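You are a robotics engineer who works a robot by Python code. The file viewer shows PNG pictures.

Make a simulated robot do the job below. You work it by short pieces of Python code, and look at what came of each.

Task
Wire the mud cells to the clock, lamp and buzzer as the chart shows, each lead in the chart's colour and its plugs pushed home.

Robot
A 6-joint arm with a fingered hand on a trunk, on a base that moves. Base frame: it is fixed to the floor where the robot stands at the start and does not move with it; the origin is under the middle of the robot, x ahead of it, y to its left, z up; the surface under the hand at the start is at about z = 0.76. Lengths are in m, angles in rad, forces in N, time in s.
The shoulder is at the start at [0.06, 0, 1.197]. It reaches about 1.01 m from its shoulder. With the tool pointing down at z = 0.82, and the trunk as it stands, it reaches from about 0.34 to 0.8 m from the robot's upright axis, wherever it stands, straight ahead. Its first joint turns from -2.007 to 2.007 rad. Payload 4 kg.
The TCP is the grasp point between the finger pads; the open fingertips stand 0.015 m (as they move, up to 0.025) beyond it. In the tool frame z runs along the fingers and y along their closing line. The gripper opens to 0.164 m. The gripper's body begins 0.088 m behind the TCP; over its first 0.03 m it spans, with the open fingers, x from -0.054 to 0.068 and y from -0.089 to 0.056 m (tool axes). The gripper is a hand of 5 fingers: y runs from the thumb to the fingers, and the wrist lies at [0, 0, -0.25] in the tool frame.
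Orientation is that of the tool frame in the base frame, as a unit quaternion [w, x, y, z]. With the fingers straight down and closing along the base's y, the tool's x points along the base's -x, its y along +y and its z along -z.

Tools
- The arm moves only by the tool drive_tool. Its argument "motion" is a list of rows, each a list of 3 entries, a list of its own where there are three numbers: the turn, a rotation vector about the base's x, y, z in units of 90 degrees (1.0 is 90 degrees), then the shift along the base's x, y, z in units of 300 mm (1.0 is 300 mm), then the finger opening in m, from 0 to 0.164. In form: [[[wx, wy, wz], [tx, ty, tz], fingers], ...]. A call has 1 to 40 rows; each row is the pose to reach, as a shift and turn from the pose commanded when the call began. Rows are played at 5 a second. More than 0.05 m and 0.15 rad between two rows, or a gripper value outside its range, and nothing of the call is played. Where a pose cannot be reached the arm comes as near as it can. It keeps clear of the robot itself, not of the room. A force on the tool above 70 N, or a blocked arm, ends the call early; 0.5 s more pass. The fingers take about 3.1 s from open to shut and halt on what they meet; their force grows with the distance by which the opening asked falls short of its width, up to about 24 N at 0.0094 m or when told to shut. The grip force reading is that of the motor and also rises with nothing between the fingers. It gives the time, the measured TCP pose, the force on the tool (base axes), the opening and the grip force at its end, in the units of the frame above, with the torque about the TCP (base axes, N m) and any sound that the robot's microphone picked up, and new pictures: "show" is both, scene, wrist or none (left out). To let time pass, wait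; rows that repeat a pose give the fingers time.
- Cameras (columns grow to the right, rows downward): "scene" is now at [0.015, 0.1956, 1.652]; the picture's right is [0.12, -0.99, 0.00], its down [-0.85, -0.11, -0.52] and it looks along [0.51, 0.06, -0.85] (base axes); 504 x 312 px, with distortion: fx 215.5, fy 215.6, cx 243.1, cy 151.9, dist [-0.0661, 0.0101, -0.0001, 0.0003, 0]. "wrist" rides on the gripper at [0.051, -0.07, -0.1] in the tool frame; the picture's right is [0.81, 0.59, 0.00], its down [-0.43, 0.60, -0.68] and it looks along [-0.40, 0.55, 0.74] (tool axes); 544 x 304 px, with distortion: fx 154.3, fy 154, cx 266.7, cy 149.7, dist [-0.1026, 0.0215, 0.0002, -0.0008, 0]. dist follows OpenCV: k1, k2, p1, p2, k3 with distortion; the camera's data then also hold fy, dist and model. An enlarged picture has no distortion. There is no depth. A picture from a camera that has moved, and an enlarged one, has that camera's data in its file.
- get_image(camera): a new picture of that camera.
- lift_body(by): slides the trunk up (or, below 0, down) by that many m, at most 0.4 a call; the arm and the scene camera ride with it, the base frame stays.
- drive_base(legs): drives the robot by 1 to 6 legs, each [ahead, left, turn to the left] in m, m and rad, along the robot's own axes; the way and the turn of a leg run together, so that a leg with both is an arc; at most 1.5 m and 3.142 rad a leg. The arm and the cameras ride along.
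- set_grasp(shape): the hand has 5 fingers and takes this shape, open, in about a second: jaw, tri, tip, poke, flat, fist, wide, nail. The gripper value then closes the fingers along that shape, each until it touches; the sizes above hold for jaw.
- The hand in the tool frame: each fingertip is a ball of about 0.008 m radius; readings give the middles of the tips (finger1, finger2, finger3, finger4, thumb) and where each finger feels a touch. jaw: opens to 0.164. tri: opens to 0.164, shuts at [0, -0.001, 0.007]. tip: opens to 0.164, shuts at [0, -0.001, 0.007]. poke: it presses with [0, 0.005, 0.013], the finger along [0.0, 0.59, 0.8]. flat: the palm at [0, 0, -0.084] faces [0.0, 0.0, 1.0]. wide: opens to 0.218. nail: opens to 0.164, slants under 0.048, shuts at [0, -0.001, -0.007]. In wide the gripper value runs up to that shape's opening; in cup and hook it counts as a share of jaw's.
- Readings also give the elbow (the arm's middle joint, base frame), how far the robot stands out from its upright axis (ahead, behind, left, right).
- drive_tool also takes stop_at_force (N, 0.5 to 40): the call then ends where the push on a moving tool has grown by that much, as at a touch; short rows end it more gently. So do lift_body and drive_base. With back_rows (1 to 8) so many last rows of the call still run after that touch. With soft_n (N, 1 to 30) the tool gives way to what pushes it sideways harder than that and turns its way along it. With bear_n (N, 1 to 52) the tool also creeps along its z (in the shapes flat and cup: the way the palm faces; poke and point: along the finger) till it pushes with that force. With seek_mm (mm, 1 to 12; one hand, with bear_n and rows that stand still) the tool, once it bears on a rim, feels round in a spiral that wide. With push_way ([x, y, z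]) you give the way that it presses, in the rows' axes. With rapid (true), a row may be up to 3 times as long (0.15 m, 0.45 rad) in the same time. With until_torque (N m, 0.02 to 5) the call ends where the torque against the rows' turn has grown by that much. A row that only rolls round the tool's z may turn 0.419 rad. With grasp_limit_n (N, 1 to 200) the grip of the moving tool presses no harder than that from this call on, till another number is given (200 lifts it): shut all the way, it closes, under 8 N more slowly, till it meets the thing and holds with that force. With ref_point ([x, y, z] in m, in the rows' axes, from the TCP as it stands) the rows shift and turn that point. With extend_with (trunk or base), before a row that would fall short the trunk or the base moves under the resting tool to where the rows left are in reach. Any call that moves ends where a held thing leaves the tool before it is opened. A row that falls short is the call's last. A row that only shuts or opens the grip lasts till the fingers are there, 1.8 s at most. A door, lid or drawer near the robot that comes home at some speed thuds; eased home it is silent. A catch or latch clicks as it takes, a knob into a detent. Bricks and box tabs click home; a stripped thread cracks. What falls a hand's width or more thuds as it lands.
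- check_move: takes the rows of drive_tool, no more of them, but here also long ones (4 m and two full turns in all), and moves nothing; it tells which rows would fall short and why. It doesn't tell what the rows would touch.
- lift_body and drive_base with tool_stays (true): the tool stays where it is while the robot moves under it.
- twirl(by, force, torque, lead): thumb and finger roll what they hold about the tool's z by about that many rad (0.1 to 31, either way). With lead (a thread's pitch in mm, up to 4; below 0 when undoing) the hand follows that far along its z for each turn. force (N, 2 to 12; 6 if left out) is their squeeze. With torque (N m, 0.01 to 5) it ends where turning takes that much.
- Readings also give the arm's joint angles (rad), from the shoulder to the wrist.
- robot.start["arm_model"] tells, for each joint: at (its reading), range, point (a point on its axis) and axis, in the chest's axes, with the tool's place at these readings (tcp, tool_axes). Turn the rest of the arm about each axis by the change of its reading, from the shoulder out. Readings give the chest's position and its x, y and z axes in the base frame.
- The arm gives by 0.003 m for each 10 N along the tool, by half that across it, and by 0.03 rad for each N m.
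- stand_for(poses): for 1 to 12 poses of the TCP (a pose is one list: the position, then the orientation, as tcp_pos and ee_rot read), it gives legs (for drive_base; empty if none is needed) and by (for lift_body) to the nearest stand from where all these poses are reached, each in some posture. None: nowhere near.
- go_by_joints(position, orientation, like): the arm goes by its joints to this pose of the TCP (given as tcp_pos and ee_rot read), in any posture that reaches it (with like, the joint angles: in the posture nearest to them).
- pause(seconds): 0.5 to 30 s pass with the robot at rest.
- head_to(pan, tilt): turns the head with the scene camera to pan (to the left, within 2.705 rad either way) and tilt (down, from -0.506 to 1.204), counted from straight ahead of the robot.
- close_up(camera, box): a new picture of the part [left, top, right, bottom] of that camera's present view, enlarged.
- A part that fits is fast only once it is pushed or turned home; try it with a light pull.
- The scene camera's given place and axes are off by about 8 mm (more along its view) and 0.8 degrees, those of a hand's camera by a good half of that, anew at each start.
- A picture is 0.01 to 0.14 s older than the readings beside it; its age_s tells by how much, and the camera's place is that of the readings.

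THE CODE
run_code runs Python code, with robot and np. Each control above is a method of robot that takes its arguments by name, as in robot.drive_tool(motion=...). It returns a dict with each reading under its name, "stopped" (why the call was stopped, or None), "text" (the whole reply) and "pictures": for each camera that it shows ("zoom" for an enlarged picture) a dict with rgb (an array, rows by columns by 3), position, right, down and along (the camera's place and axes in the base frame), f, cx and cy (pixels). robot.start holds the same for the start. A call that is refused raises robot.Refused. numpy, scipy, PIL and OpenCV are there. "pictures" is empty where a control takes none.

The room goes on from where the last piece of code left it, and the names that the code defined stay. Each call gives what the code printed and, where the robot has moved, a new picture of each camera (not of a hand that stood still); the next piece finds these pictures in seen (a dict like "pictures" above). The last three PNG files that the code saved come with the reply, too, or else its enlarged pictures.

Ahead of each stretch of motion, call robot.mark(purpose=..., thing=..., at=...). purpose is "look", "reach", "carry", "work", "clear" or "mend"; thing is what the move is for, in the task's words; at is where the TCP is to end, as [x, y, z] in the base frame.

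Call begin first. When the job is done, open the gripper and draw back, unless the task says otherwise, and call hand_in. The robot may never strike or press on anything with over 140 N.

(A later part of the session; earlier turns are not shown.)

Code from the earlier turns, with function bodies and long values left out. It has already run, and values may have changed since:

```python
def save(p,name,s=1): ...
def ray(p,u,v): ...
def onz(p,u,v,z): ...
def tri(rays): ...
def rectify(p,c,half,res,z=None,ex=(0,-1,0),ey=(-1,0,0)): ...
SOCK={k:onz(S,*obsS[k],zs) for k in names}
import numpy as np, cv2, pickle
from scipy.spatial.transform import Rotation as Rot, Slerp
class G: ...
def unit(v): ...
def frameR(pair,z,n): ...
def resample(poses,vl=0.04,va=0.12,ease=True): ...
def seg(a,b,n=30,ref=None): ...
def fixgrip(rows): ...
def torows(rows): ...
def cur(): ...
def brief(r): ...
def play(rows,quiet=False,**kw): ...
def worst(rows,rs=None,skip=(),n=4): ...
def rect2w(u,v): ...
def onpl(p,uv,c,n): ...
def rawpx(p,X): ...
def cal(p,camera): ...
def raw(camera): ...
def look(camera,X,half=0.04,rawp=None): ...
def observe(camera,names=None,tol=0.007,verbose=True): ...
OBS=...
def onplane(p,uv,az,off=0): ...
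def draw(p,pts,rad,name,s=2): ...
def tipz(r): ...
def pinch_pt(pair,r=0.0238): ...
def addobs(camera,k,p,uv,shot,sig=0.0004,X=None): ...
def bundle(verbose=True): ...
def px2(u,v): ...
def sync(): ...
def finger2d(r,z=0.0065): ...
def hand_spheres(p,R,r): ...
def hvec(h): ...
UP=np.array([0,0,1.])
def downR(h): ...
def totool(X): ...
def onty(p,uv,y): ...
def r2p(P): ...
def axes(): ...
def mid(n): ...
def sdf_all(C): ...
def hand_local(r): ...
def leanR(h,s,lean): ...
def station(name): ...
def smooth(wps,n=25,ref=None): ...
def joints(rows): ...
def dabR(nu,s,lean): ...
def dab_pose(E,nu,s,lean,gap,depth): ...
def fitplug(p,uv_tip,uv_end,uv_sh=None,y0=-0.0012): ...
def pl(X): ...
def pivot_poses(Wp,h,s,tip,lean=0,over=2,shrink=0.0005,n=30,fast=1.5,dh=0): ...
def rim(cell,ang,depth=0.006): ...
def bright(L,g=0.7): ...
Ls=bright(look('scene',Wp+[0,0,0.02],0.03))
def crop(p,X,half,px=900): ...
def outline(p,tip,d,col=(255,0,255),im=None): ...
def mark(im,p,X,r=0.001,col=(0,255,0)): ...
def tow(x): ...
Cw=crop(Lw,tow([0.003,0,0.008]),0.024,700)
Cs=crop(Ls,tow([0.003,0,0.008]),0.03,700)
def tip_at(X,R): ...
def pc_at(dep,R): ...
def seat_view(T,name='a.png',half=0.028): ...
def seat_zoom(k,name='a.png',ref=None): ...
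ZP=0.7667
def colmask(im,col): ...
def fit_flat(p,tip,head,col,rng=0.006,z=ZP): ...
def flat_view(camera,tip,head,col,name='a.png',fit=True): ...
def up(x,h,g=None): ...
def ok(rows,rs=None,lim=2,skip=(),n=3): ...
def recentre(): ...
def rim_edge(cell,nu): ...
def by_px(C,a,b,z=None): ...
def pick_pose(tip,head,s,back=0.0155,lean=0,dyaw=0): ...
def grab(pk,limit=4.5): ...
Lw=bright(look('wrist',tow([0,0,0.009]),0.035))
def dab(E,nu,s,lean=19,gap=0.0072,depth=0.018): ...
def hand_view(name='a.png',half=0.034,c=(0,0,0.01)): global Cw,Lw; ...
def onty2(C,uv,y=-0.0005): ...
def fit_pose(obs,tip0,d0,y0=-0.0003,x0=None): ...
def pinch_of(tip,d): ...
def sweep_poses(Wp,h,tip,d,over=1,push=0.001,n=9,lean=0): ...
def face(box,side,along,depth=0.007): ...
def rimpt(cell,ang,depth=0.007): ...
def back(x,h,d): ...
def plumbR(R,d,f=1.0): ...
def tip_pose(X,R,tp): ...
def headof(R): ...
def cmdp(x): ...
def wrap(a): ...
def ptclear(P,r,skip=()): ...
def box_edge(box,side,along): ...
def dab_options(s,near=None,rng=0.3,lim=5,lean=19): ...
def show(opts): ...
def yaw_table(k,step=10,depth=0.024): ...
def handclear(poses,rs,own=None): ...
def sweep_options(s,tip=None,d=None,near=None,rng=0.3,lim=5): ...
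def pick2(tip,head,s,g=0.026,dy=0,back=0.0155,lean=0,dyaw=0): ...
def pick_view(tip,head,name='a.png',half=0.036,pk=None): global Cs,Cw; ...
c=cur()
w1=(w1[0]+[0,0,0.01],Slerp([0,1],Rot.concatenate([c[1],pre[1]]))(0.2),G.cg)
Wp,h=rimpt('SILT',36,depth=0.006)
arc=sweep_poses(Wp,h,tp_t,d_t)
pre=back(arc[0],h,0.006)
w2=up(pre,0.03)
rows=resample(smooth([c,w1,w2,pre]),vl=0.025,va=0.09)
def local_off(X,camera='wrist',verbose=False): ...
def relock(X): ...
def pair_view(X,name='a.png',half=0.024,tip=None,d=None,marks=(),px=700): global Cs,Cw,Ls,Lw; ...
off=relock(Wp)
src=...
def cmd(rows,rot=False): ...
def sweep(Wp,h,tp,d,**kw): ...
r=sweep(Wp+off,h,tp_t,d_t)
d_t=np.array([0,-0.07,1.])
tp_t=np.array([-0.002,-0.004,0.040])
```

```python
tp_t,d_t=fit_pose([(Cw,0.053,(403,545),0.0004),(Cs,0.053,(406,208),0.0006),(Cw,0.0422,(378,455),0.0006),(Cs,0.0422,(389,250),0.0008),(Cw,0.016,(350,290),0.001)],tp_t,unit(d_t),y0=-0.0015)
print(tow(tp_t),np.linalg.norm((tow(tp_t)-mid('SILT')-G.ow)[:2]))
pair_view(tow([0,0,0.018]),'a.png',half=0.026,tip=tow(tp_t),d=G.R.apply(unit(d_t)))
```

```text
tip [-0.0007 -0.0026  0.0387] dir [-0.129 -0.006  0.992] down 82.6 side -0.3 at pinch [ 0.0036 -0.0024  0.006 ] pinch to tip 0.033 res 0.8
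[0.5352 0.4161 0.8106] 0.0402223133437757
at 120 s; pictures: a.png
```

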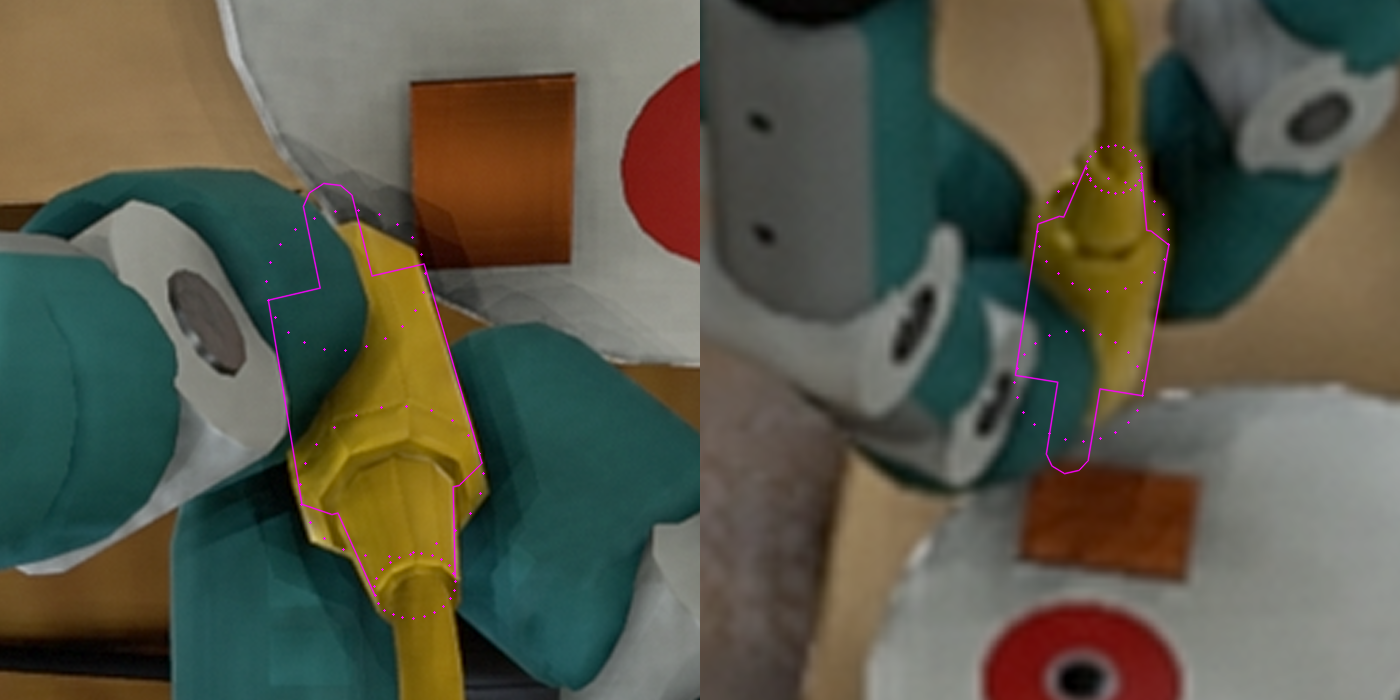

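```python
c=cur(); b=(c[0]-hvec(h)*0.003+UP*0.001,c[1],G.cg)
r=play([b,b,b],grasp_limit_n=11); print(r.get('touch'),G.tips[[1,2,4]].tolist())
pair_view(tow([0,0,0.018]),'a.png',half=0.026,tip=tow(tp_t),d=G.R.apply(unit(d_t)))
L=look('wrist',np.array([0.68,0.48,ZP]),0.10); im,X=rectify(bright(L,0.8),np.array([0.68,0.48,ZP]),(0.12,0.15),0.0004); save(im,'b.png')
```

```text
clock 121.3 | tcp_pos [0.5379, 0.4196, 0.8507] | force [0.1, -0.3, 0.0] | torque [0.01, -0.01, 0.02] | finger_gap 0.006 | finger_force 8.2 | joint angles [-0.452, 0.438, 0.0, 1.806, -0.002, 0.892, -1.656]
    {'mean force': [-0.15, -0.12, 0.03], 'touch': [None, [0.0053, 0.0045, 0.0061], [0.0004, 0.002, 0.0045], None, [0.0013, -0.0075, 0.0046]], "joints allow a turn about the tool's z of": [4.538, -1.222]}
    off target mm [0.1 0.3 1.6] deg [-0.05 -0.25 -0.16]
[None, [0.0053, 0.0045, 0.0061], [0.0004, 0.002, 0.0045], None, [0.0013, -0.0075, 0.0046]] [[0.0062, 0.0065, 0.0067], [-0.0054, 0.0051, 0.0042], [0.0005, -0.0087, 0.0045]]
at 122 s; pictures: scene, wrist, a.png, b.png
```

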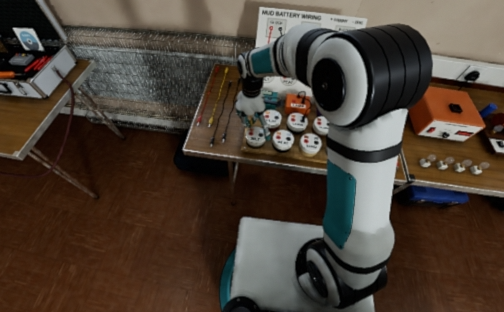

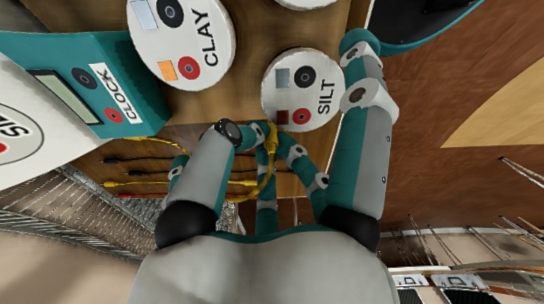

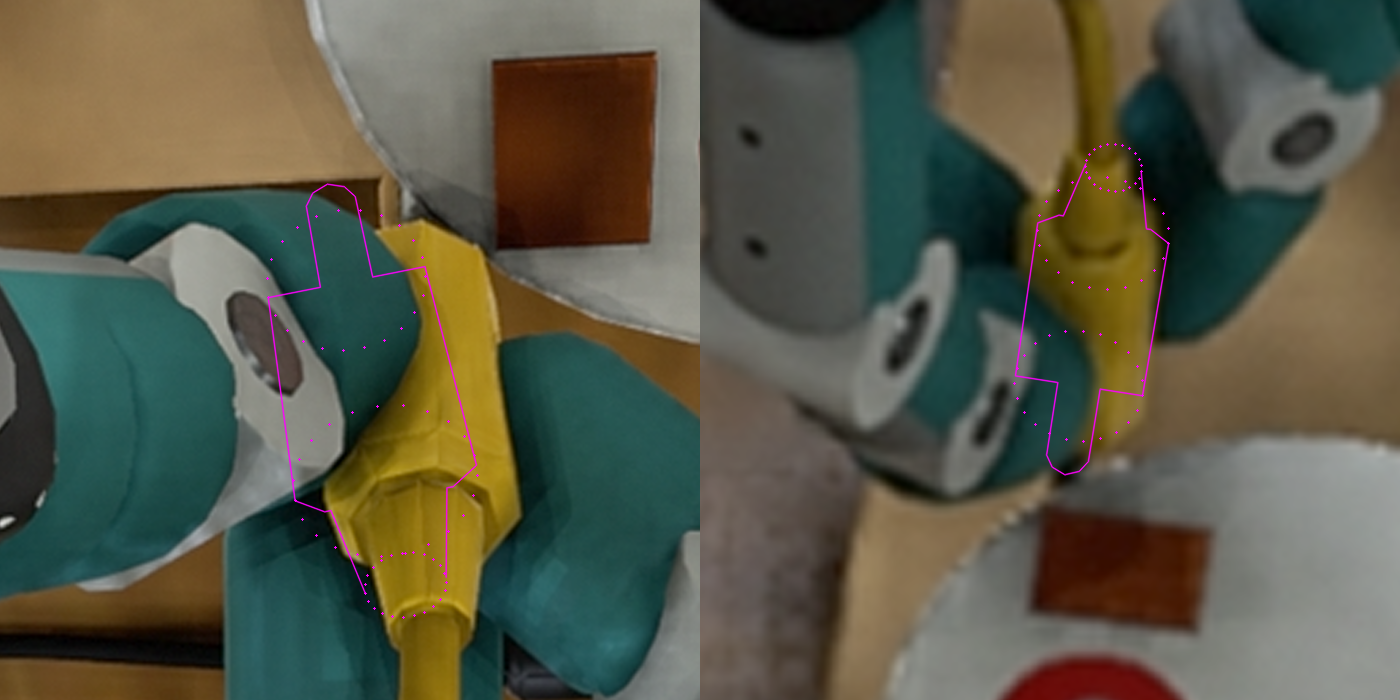

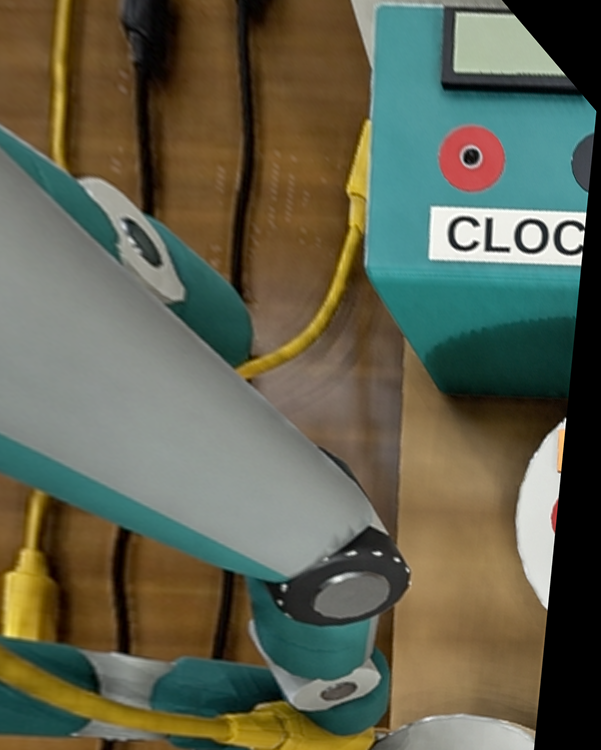

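```python
src='''
def outR(hd,p,lean):
    """tool x toward hd, the fingers leaning away from the robot by lean"""
    b=np.r_[G.cp[:2],0]; u=unit((np.asarray(p)-b)*[1,1,0]); return Rot.from_rotvec(np.cross(u,UP)*np.radians(lean))*downR(hd)
def gentle(poses,v=0.028,ramp=5,va=0.1):
    """rows with slow ramps at both ends, for a hanging lead"""
    P=np.array([x[0] for x in poses]); Rs=Rot.concatenate([x[1] for x in poses])
    s=np.r_[0,np.cumsum(np.maximum(np.maximum(np.linalg.norm(np.diff(P,axis=0),axis=1)/v,(Rs[1:]*Rs[:-1].inv()).magnitude()/va),1e-6))]; T=s[-1]
    n=int(np.ceil(T+ramp)); i=np.arange(n)+0.5; w=np.minimum(1,np.minimum(i,n-i)/ramp); u=np.clip(np.cumsum(w)/w.sum()*T,0,T); sl=Slerp(s,Rs)
    return [(np.array([np.interp(x,s,P[:,k]) for k in range(3)]),sl(x),poses[-1][2]) for x in u]
def W(x,y,z,hd,lean=0): p=np.array([x,y,z]); return (p,outR(hd,p,lean),G.cg)
'''
open('lib18.py','w').write(src); exec(src)
tp_t,d_t=fit_pose([(Cw,0.053,(432,627),0.0004),(Cs,0.053,(395,160),0.0006),(Cw,0.0422,(422,505),0.0006),(Cs,0.0422,(386,232),0.0008),(Cw,0.016,(420,290),0.001)],tp_t,unit(d_t),y0=-0.0015)
c=cur()
wps=[c,W(0.55,0.465,0.94,212),W(0.545,0.47,1.10,204,10),W(0.49,0.36,1.16,195,14),W(0.485,0.08,1.16,182,14),W(0.555,-0.045,1.115,176,14)]
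rows=gentle(smooth(wps),v=0.032); print(ok(rows,rs=0.012))
print(robot.check_move(motion=torows(rows))['text'][:400])
```

```text
tip [ 0.0059 -0.0005  0.0368] dir [-0.012 -0.004  1.   ] down 89.3 side -0.2 at pinch [ 0.0063 -0.0004  0.0056] pinch to tip 0.0313 res 0.9
31 rows [(16.1, 'SILT', 'tip1', 0), (28.7, 'PEAT', 'spare0', 0), (38.1, 'CLOCK', 'spare3', 0)] {'err': 0.0, 'step': [0.07, 0.07, 0.05, 0.0, 0.06, 0.05], 'j6': (0.9, 1.31), 'j7': (-1.96, -1.45), 'end': [0.45, 0.12, 1.56, 0.01, 1.21, -1.96]}
True
every row is in reach
fingertips at the last pose, as now bent (base frame): [[0.467, -0.069, 1.093], [0.55, -0.038, 1.108], [0.56, -0.041, 1.112], [0.64, -0.08, 1.134], [0.555, -0.055, 1.112]]
at 122 s; pictures: scene, wrist
```

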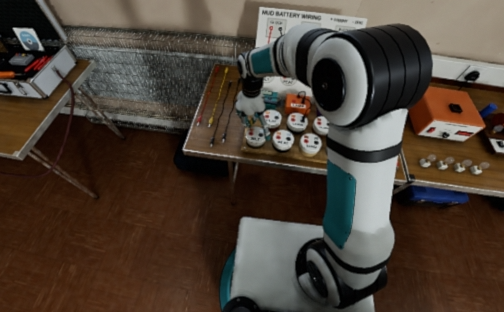

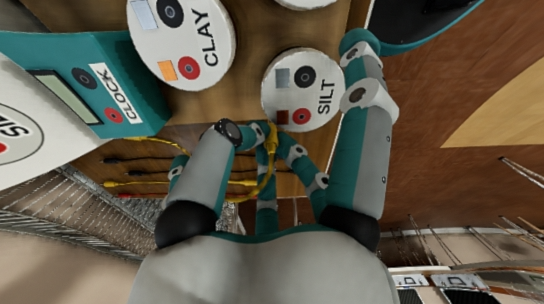

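```python
wps=[c,W(0.55,0.465,0.94,212),W(0.535,0.47,1.08,204,8),W(0.505,0.44,1.145,200,14)]
rows=gentle(smooth(wps),v=0.034,ramp=4)
robot.mark(purpose='carry',thing='yellow lead to SAND + socket',at=[float(v) for v in SOCK['SAND+']+UP*0.05])
if ok(rows,rs=0.012):
    r=play(rows); print(r.get('touch'),G.tips[[1,2,4]].tolist())
    L=look('scene',np.array([0.53,0.45,0.96]),0.17); save(bright(L,0.8),'b.png',2); Lb=L
    pair_view(tow([0,0,0.018]),'a.png',half=0.026,tip=tow(tp_t),d=G.R.apply(unit(d_t)))
```

```text
14 rows [(16.9, 'SILT', 'tip1', 0), (29.5, 'PEAT', 'spare0', 0), (38.8, 'CLOCK', 'spare3', 0)] {'err': 0.0, 'step': [0.02, 0.07, 0.05, 0.0, 0.06, 0.04], 'j6': (0.91, 1.27), 'j7': (-1.66, -1.4), 'end': [-0.52, 0.01, 1.62, -0.01, 1.27, -1.4]}
clock 125.0 | tcp_pos [0.503, 0.4396, 1.1463] | force [0.4, 0.6, -0.9] | torque [-0.01, 0.02, 0.04] | finger_gap 0.0055 | finger_force 7.8 | joint angles [-0.522, 0.005, 0.0, 1.618, -0.016, 1.276, -1.405]
    {'touch': [None, [0.0059, 0.0026, 0.0053], [0.0002, 0.0008, 0.0049], None, [0.0009, -0.0086, 0.0057]], "joints allow a turn about the tool's z of": [4.363, -1.571]}
    off target mm [-2.  -0.4  1.3] deg [-0.25  0.07  0.29]
[None, [0.0059, 0.0026, 0.0053], [0.0002, 0.0008, 0.0049], None, [0.0009, -0.0086, 0.0057]] [[0.0074, 0.0061, 0.0059], [-0.0046, 0.0044, 0.0047], [0.0009, -0.0102, 0.0056]]
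at 126 s; pictures: scene, wrist, b.png, a.png
```

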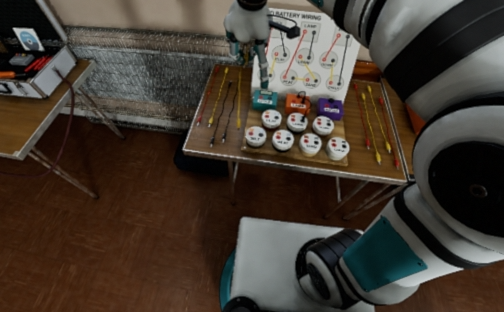

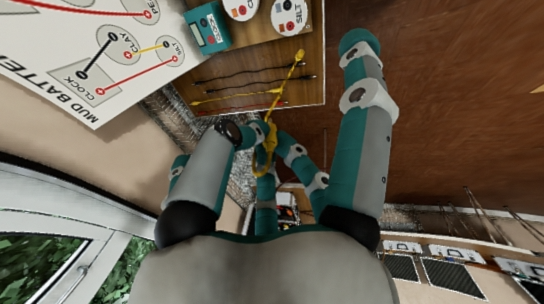

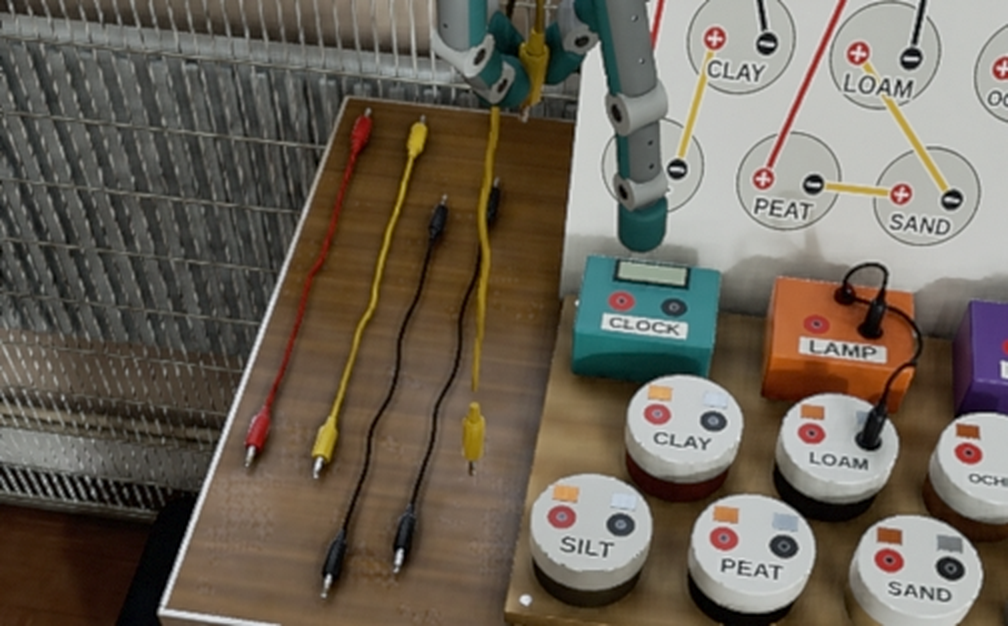

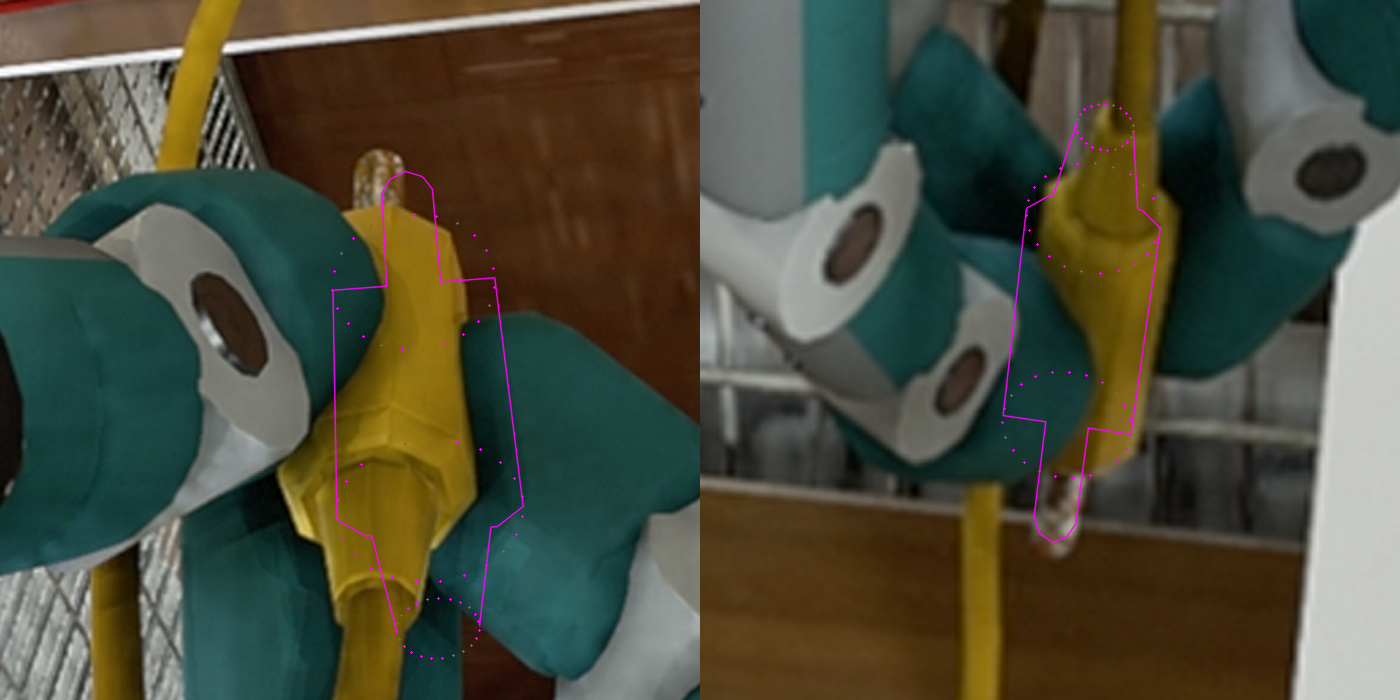

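```python
tp_t,d_t=fit_pose([(Cw,0.053,(379,612),0.0004),(Cs,0.053,(425,135),0.0006),(Cw,0.0,(378,150),0.0004),(Cs,0.0,(355,558),0.0006)],tp_t,unit(d_t),y0=-0.0015)
o,d=ray(Lb,*px2(471,472)); Xg=o+d*(0.86-o[2])/d[2]
Lw2=bright(look('wrist',Xg,0.07),0.8); save(Lw2,'a.png',2); print(Xg)
```

```text
tip [ 0.0046 -0.0017  0.0397] dir [0.017 0.005 1.   ] down 89.0 side 0.3 at pinch [ 0.004  -0.0019  0.0054] pinch to tip 0.0343 res 1.8
[0.4994 0.4671 0.86  ]
at 130 s; pictures: a.png
```

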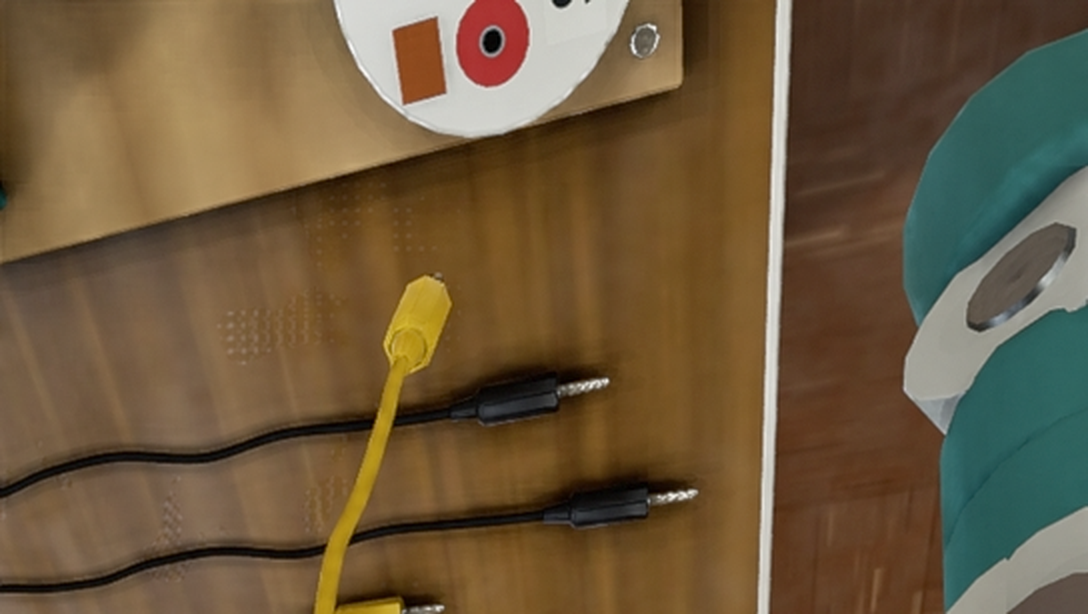

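```python
Xw,e=tri([ray(Lb,*px2(471,472)),ray(Lw2,*px2(439,273))]); print(Xw,e,Xw-G.p)
c=cur()
wps=[c,W(0.485,0.33,1.155,194,14),W(0.485,0.08,1.155,182,14),W(0.555,-0.05,1.09,176,12)]
rows=gentle(smooth(wps),v=0.032,ramp=5)
print([ptclear(p+(Xw-G.p),0.004) for p,R,g in rows])
print(ok(rows,rs=0.012))
```

```text
[0.528  0.4659 0.8199] [np.float64(0.0066954115646435395), np.float64(0.006695411564643378)] [ 0.025   0.0263 -0.3264]
[(34.8, 'SILT'), (25.8, 'SILT'), (11.1, 'SILT'), (-2.1, 'SILT'), (0.3, 'SILT'), (2.1, 'SILT'), (5.7, 'PEAT'), (3.4, 'PEAT'), (3.5, 'PEAT'), (8.1, 'PEAT'), (3.5, 'SAND'), (3.3, 'SAND'), (1.7, 'SAND'), (3.0, 'CHALK'), (-8.5, 'CHALK'), (3.8, 'CHALK'), (16.8, 'board'), (11.4, 'board'), (10.1, 'table'), (4.0, 'table'), (0.3, 'table'), (-0.9, 'table')]
22 rows [(260.5, 'chart', 'spare3', 21), (265.9, 'CHALK', 'spare0', 21), (279.6, 'BUZZER', 'tip2', 21)] {'err': 0.0, 'step': [0.07, 0.06, 0.04, 0.0, 0.02, 0.05], 'j6': (1.2, 1.3), 'j7': (-1.97, -1.4), 'end': [0.46, 0.16, 1.58, 0.01, 1.2, -1.97]}
True
at 130 s; pictures: none, as the robot has not moved
```

```python
Xg=np.array([0.515,0.465,0.86]); rs=raw('scene'); rw=raw('wrist'); ims=[]; Ps=[]
for i in range(4):
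    a=bright(look('scene',Xg,0.06,rs),0.8); b=bright(look('wrist',Xg,0.06,rw),0.8)
    A=crop(a,Xg,0.06,350); B=crop(b,Xg,0.06,350); Ps.append((A,B)); ims.append(np.vstack([A['rgb'],B['rgb']]))
save(np.hstack(ims),'a.png')
```

```text
at 130 s; pictures: a.png
```

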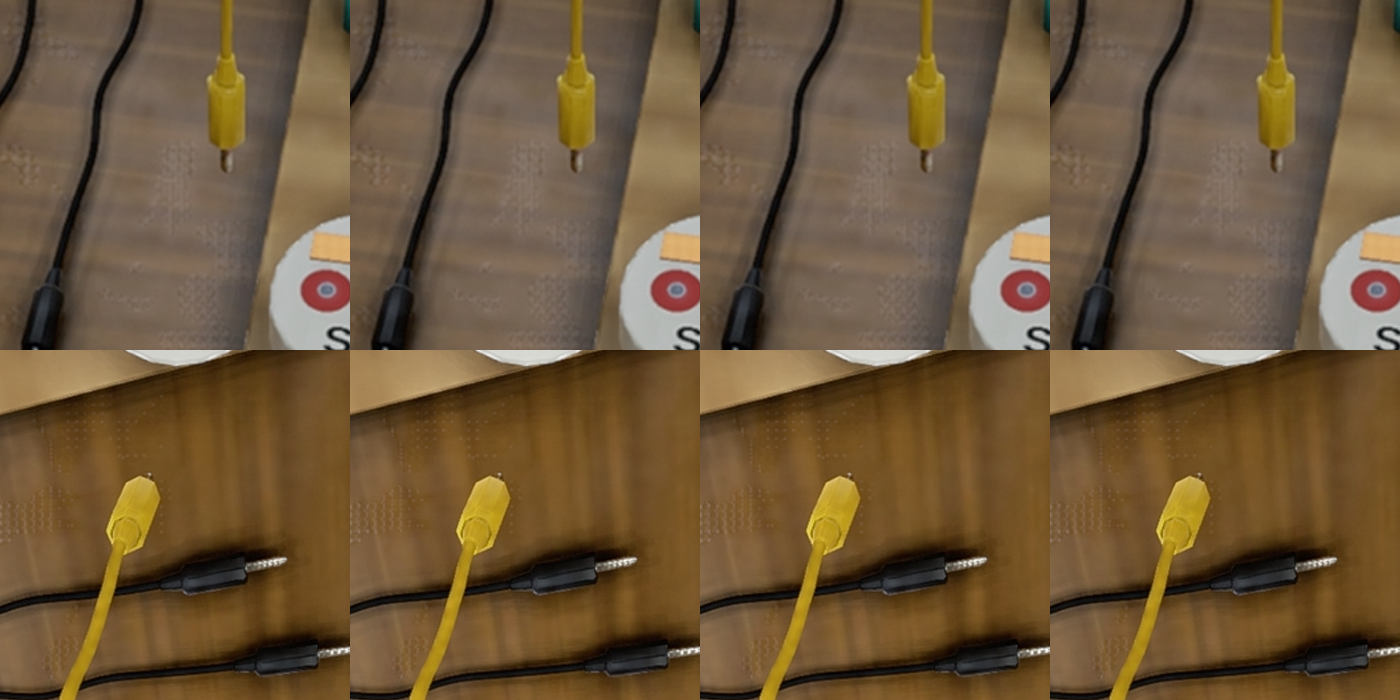

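```python
A,B=Ps[0]; Xw,e=tri([ray(A,226,172),ray(B,150,123)]); print(Xw,e,Xw-G.p)
Xb,e=tri([ray(A,226,56),ray(B,120,192)]); print(Xb,e)
hang=Xw-G.p
```

```text
[0.5206 0.4483 0.8576] [np.float64(0.00021269548467006498), np.float64(0.00021269548467010843)] [ 0.0176  0.0087 -0.2887]
[0.5239 0.4487 0.9122] [np.float64(0.00019746301484536326), np.float64(0.00019746301484525555)]
at 130 s; pictures: none, as the robot has not moved
```

```python
c=cur()
wps=[c,W(0.48,0.33,1.15,194,14),W(0.485,0.05,1.15,182,14),W(0.55,-0.03,1.125,178,13),W(0.577,-0.056,1.072,176,12)]
rows=gentle(smooth(wps),v=0.032,ramp=5)
cl=[ptclear(p+hang,0.004) for p,R,g in rows]; print(min(cl))
if ok(rows,rs=0.012) and min(cl)[0]>12:
    r=play(rows); print(r.get('touch'),G.tips[[1,2,4]].tolist())
```

```text
(18.8, 'table')
23 rows [(237.1, 'chart', 'spare3', 22), (251.5, 'CHALK', 'spare0', 22), (259.1, 'BUZZER', 'tip2', 22)] {'err': 0.0, 'step': [0.07, 0.08, 0.07, 0.0, 0.03, 0.05], 'j6': (1.17, 1.29), 'j7': (-1.97, -1.4), 'end': [0.45, 0.23, 1.54, 0.01, 1.17, -1.96]}
clock 135.2 | tcp_pos [0.5761, -0.0557, 1.0727] | force [0.3, 0.4, 0.4] | torque [0.01, -0.04, 0.01] | finger_gap 0.0045 | finger_force 5.6 | joint angles [0.449, 0.216, 0.0, 1.543, 0.007, 1.171, -1.962]
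    {"joints allow a turn about the tool's z of": [4.887, -1.047]}
    off target mm [-0.9  0.3  0.7] deg [-0.21  0.16  0.17]
None [[0.005, 0.0059, 0.0061], [-0.0045, 0.0038, 0.0052], [-0.0003, -0.0072, 0.0042]]
at 135 s; pictures: scene, wrist
```

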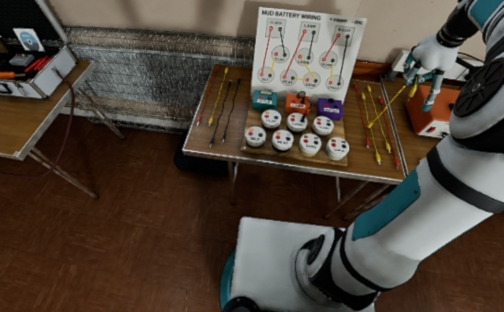

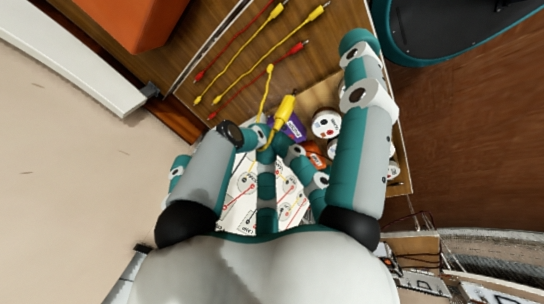

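```python
pair_view(tow([0.01,0,0.012]),'a.png',half=0.045)
print(G.r['text'])
```

```text
clock: 135.2
tcp_pos: [0.5761, -0.0557, 1.0727]
ee_rot: [0.096, 0.033, 0.994, -0.04]
force: [0.3, 0.4, 0.4]
torque: [0.01, -0.04, 0.01]
finger_gap: 0.0045
finger_force: 5.6
shape: tip
fingertips: [[0.0889, -0.0288, 0.0052], [0.005, 0.0059, 0.0061], [-0.0045, 0.0038, 0.0052], [-0.0881, -0.0277, 0.0048], [-0.0003, -0.0072, 0.0042]]
joint angles: [0.449, 0.216, 0.0, 1.543, 0.007, 1.171, -1.962]
elbow: [0.1654, 0.1408, 1.3559]
joints allow a turn about the tool's z of: [4.887, -1.047]
trunk travel left (down, up): [-0.548, 0.442]
robot x, y, heading: [-0.0014, 0.1877, -0.008]
stands out: [0.674, 0.344, 0.311, 0.328]
chest position: [0.0026, 0.1911, 1.0194]
chest axes: [[1.0, -0.0045, -0.0011], [0.0045, 1.0, -0.0001], [0.0011, 0.0001, 1.0]]
head pan, tilt: [0.126, 1.025]
at 137 s; pictures: a.png
```

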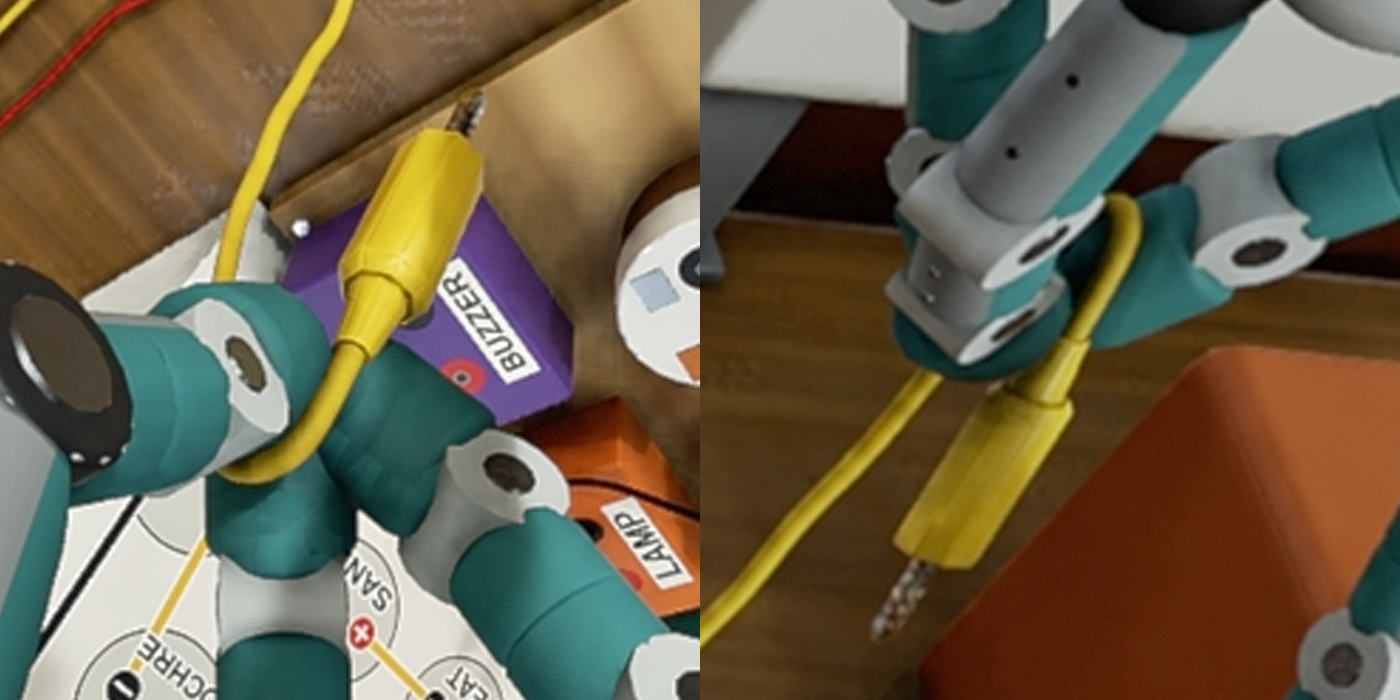

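```python
ta,e1=tri([ray(Cw,476,92),ray(Cs,178,637)]); ba,e2=tri([ray(Cw,352,350),ray(Cs,368,340)])
print(ta,e1,ba,e2,np.linalg.norm(ta-ba),unit(ta-ba),totool(ta),totool(ba))
Xg=G.p+np.array([0.02,0,-0.26])
pair_view(Xg,'a.png',half=0.05)
```

```text
[ 0.554  -0.0577  1.0093] [np.float64(0.001216934666625951), np.float64(0.0012169346666259407)] [ 0.5674 -0.057   1.0615] [np.float64(0.0005135539835626868), np.float64(0.0005135539835629304)] 0.05382139733942029 [-0.2483 -0.013  -0.9686] [0.0338 0.001  0.058 ] [ 0.0106 -0.0011  0.0095]
at 137 s; pictures: a.png
```

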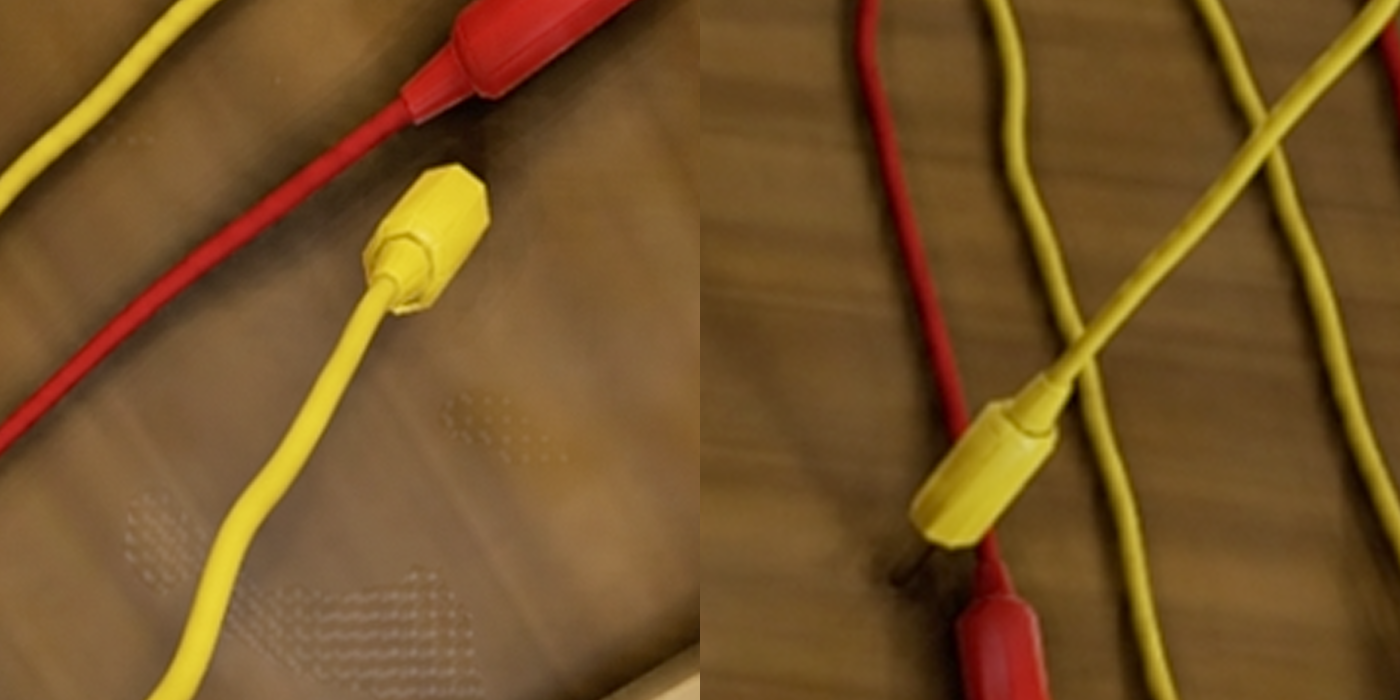

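```python
bb,e2=tri([ray(Cw,385,283),ray(Cs,360,373)]); sh,e1=tri([ray(Cw,453,203),ray(Cs,243,520)])
print(bb,e2,sh,e1, bb+unit(sh-bb)*0.053)
print(onz(Cs,195,582,0.7615))
print(onz(Cw,405,108,ZP),onz(Cw,200,262,0.7625),onz(Cw,5,440,0.7625))
```

```text
[ 0.5895 -0.0581  0.8116] [np.float64(0.002414743923227955), np.float64(0.0024147439232278063)] [ 0.5842 -0.055   0.7741] [np.float64(0.002316208626690971), np.float64(0.0023162086266911223)] [ 0.5821 -0.0538  0.7593]
[ 0.5809 -0.0504  0.7615]
[ 0.5826 -0.0702  0.7667] [ 0.6216 -0.0723  0.7625] [ 0.6657 -0.0712  0.7625]
at 137 s; pictures: none, as the robot has not moved
```

```python
T=SOCK['SAND-']; ta_t=totool(ta); da_t=G.R.inv().apply(unit(ta-ba))
def aftR(hd,lean): return Rot.from_rotvec(np.cross(UP,hvec(hd))*np.radians(lean))*downR(hd)
R1=aftR(168,20); print(R1.apply(da_t))
hov=tip_pose(T+UP*0.022,R1,ta_t); print(hov[0])
c=cur(); m=(np.array([0.55,0.035,1.018]),Slerp([0,1],Rot.concatenate([c[1],R1]))(0.4),G.cg)
rows=gentle(smooth([c,m,up(hov,0.015),hov]),v=0.026,ramp=3); G.spare='in'
print([round(float(np.linalg.norm(p-[0.581,-0.052,0.76])),3) for p,R,g in rows])
if ok(rows,rs=0.012):
    robot.mark(purpose='mend',thing='yellow lead slipped in the fingers: lower its hanging plug into SAND − socket',at=[float(v) for v in hov[0]])
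    r=play(rows); print(r.get('touch'),G.tips[[1,2,4]].tolist())
    relock(T); pair_view(T+UP*0.04,'a.png',half=0.05,tip=tow(ta_t),d=G.R.apply(da_t),marks=[T+G.ow])
```

```text
[-0.0851  0.0587 -0.9946]
[0.5043 0.161  0.9091]
[0.31, 0.304, 0.296, 0.287, 0.28, 0.273, 0.269, 0.266, 0.264, 0.265, 0.268, 0.272, 0.277, 0.273, 0.271]
15 rows [(60.2, 'SAND', 'spare0', 14), (72.2, 'CHALK', 'spare0', 14), (82.6, 'plug LOAM-', 'tip2', 14)] {'err': 0.0, 'step': [0.04, 0.04, 0.08, 0.03, 0.05, 0.08], 'j6': (0.53, 1.16), 'j7': (-1.95, -1.3), 'end': [0.03, -0.04, 2.31, -0.12, 0.53, -1.3]}
clock 140.2 | tcp_pos [0.5037, 0.1621, 0.9105] | force [-1.1, 0.8, -0.4] | torque [-0.02, 0.01, 0.02] | finger_gap 0.003 | finger_force 10.7 | joint angles [0.033, -0.047, 0.0, 2.311, -0.106, 0.534, -1.318]
    {"joints allow a turn about the tool's z of": [4.189, -1.571]}
    off target mm [-0.6  1.1  1.4] deg [0.23 0.07 0.15]
None [[0.0046, 0.0047, 0.0047], [-0.005, 0.0032, 0.0053], [0.0004, -0.006, 0.0047]]
ow [0.2 0.1 0. ] os [-1.3  1.2  0. ]
at 140 s; pictures: scene, wrist, a.png
```

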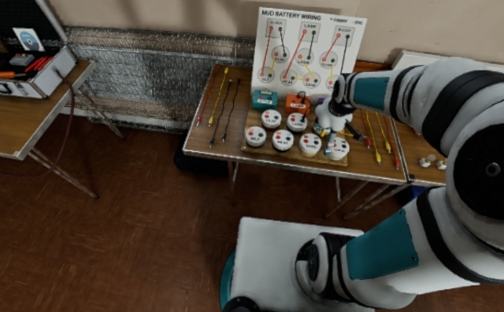

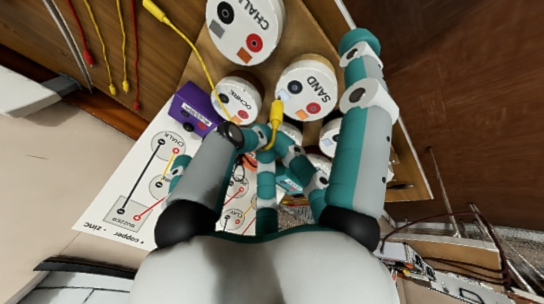

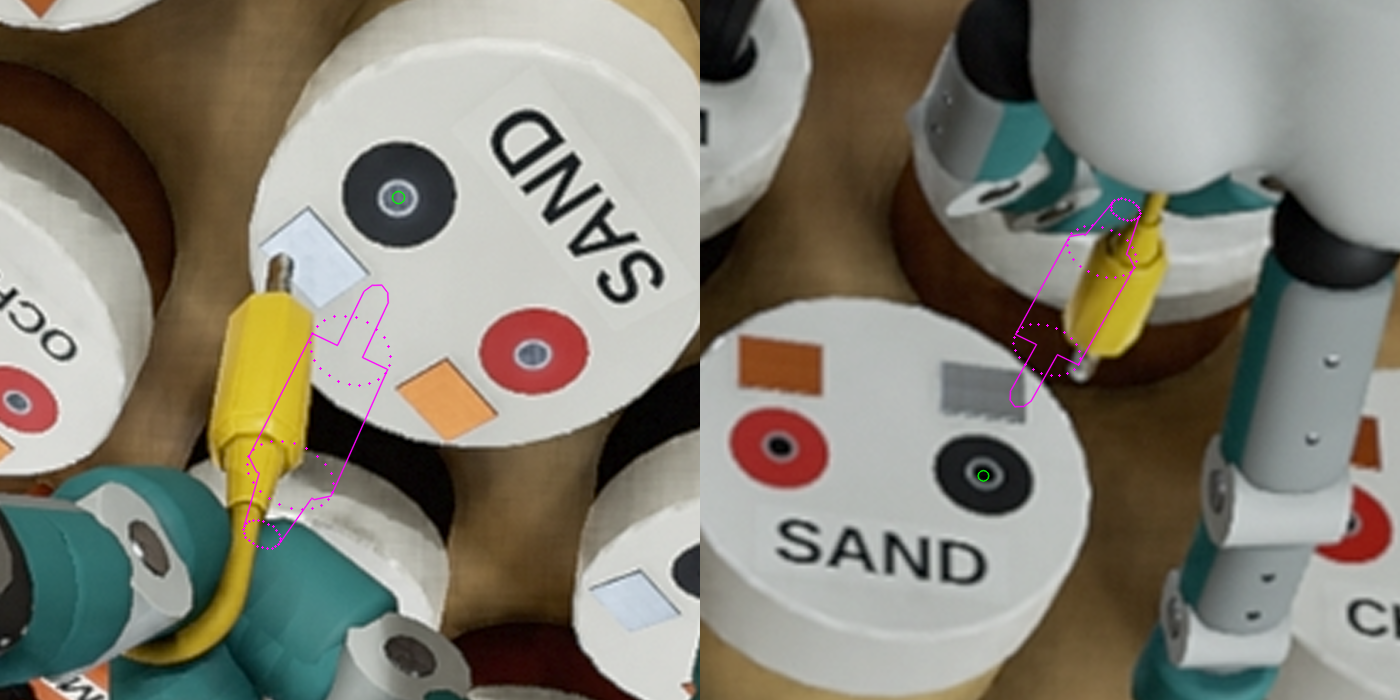

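```python
ta,e1=tri([ray(Cw,281,254),ray(Cs,379,379)]); ba,e2=tri([ray(Cw,245,508),ray(Cs,452,222)]); Xh,e3=tri([ray(Cw,398,198),ray(Cs,283,475)])
print(ta,e1,ba,e2,np.linalg.norm(ta-ba),unit(ta-ba),totool(ta),totool(ba),Xh,e3,(ta-Xh)*1000)
```

```text
[0.5017 0.1529 0.8423] [np.float64(0.0001871572131580004), np.float64(0.00018715721315801486)] [0.4948 0.158  0.8971] [np.float64(0.00019917196270636764), np.float64(0.0001991719627061337)] 0.05552733734590648 [ 0.1245 -0.0931 -0.9878] [ 0.0232 -0.0097  0.0641] [ 0.0119 -0.0058  0.0099] [0.4931 0.1646 0.8212] [np.float64(2.3956364146327227e-05), np.float64(2.3956364146458994e-05)] [  8.6281 -11.7208  21.0516]
at 140 s; pictures: none, as the robot has not moved
```

```python
ta_t=totool(ta); da_t=G.R.inv().apply(unit(ta-ba)); R1=plumbR(G.R,da_t)
tg=cmd([tip_pose(Xh+UP*0.007,R1,ta_t)],rot=True)[0]
rows=gentle(seg(cur(),tg,ref=ta_t),v=0.008,ramp=2,va=0.05)
if ok(rows,rs=0.012):
    r=play(rows); relock(T); pair_view(T+UP*0.025,'a.png',half=0.036,tip=tow(ta_t),d=G.R.apply(da_t),marks=[T+G.ow])
```

```text
6 rows [(57.7, 'SAND', 'spare0', 5), (66.9, 'CHALK', 'tip4', 5), (72.5, 'plug LOAM-', 'fin2', 5)] {'err': 0.0, 'step': [0.01, 0.02, 0.02, 0.05, 0.03, 0.04], 'j6': (0.54, 0.66), 'j7': (-1.47, -1.32), 'end': [0.07, 0.05, 2.22, 0.06, 0.66, -1.47]}
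clock 141.7 | tcp_pos [0.5037, 0.1664, 0.8954] | force [0.3, -0.2, 0.5] | torque [0.0, 0.0, 0.02] | finger_gap 0.003 | finger_force 11.6 | joint angles [0.073, 0.042, 0.0, 2.229, 0.058, 0.654, -1.47]
    {"joints allow a turn about the tool's z of": [4.363, -1.396]}
    off target mm [-0.5  0.1  0.5] deg [-0.06 -0.07  0.08]
ow [0.6 0.3 0. ] os [-1.3  1.2  0. ]
at 142 s; pictures: scene, wrist, a.png
```

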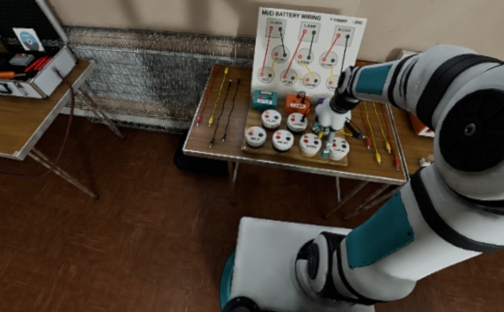

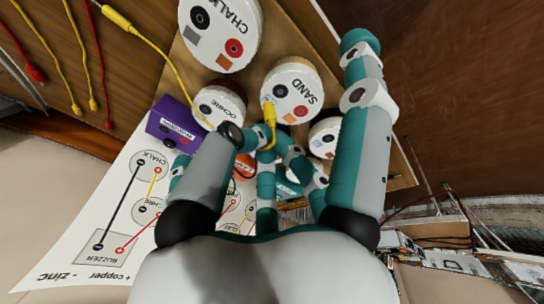

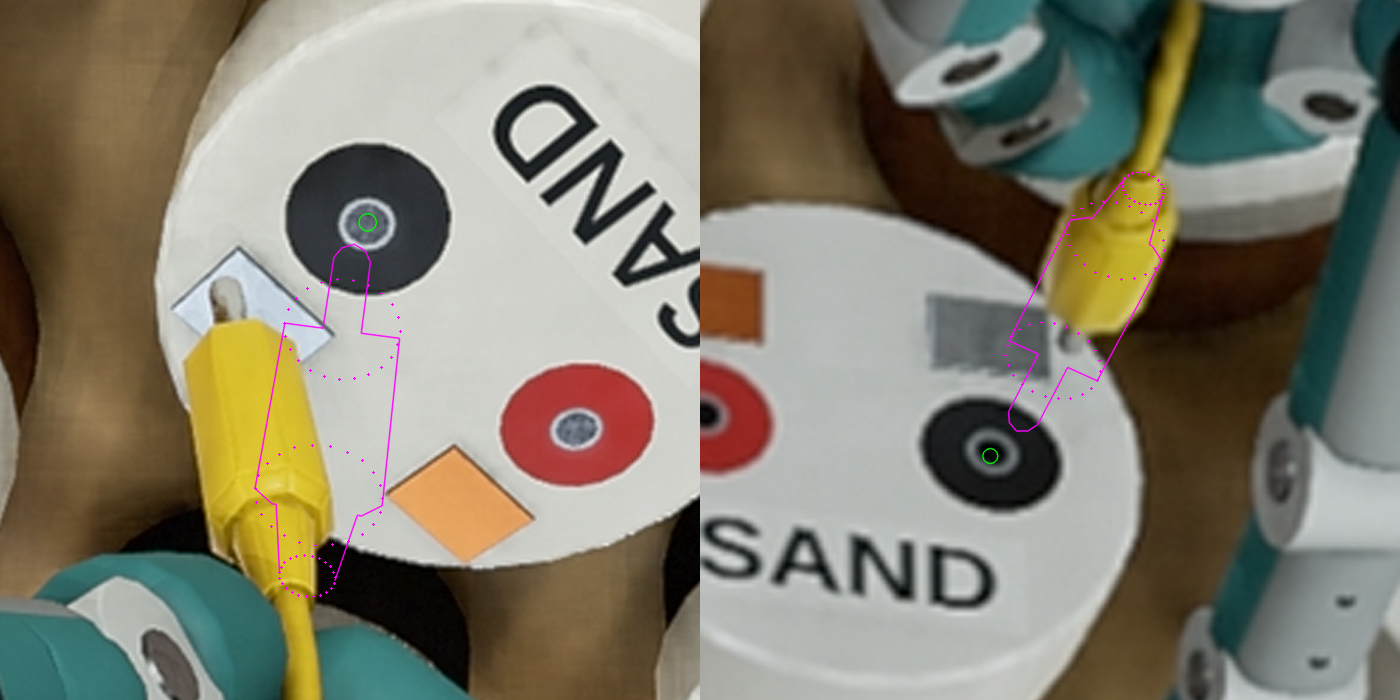

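```python
ta,e1=tri([ray(Cw,225,277),ray(Cs,367,352)]); ba,e2=tri([ray(Cw,292,585),ray(Cs,445,172)])
print(ta,e1,ba,e2,np.linalg.norm(ta-ba),unit(ta-ba),totool(ta),totool(ba))
pair_view(T+UP*0.025,'a.png',half=0.036,tip=ta,d=unit(ta-ba),marks=[T+G.ow])
```

```text
[0.5067 0.1558 0.8276] [np.float64(0.00010476212845761748), np.float64(0.00010476212845758506)] [0.4951 0.1632 0.8808] [np.float64(0.00030172971233990027), np.float64(0.00030172971234005054)] 0.0549791906769296 [ 0.2118 -0.1351 -0.9679] [ 0.0088 -0.0141  0.0667] [ 0.0105 -0.0059  0.0123]
at 142 s; pictures: a.png
```

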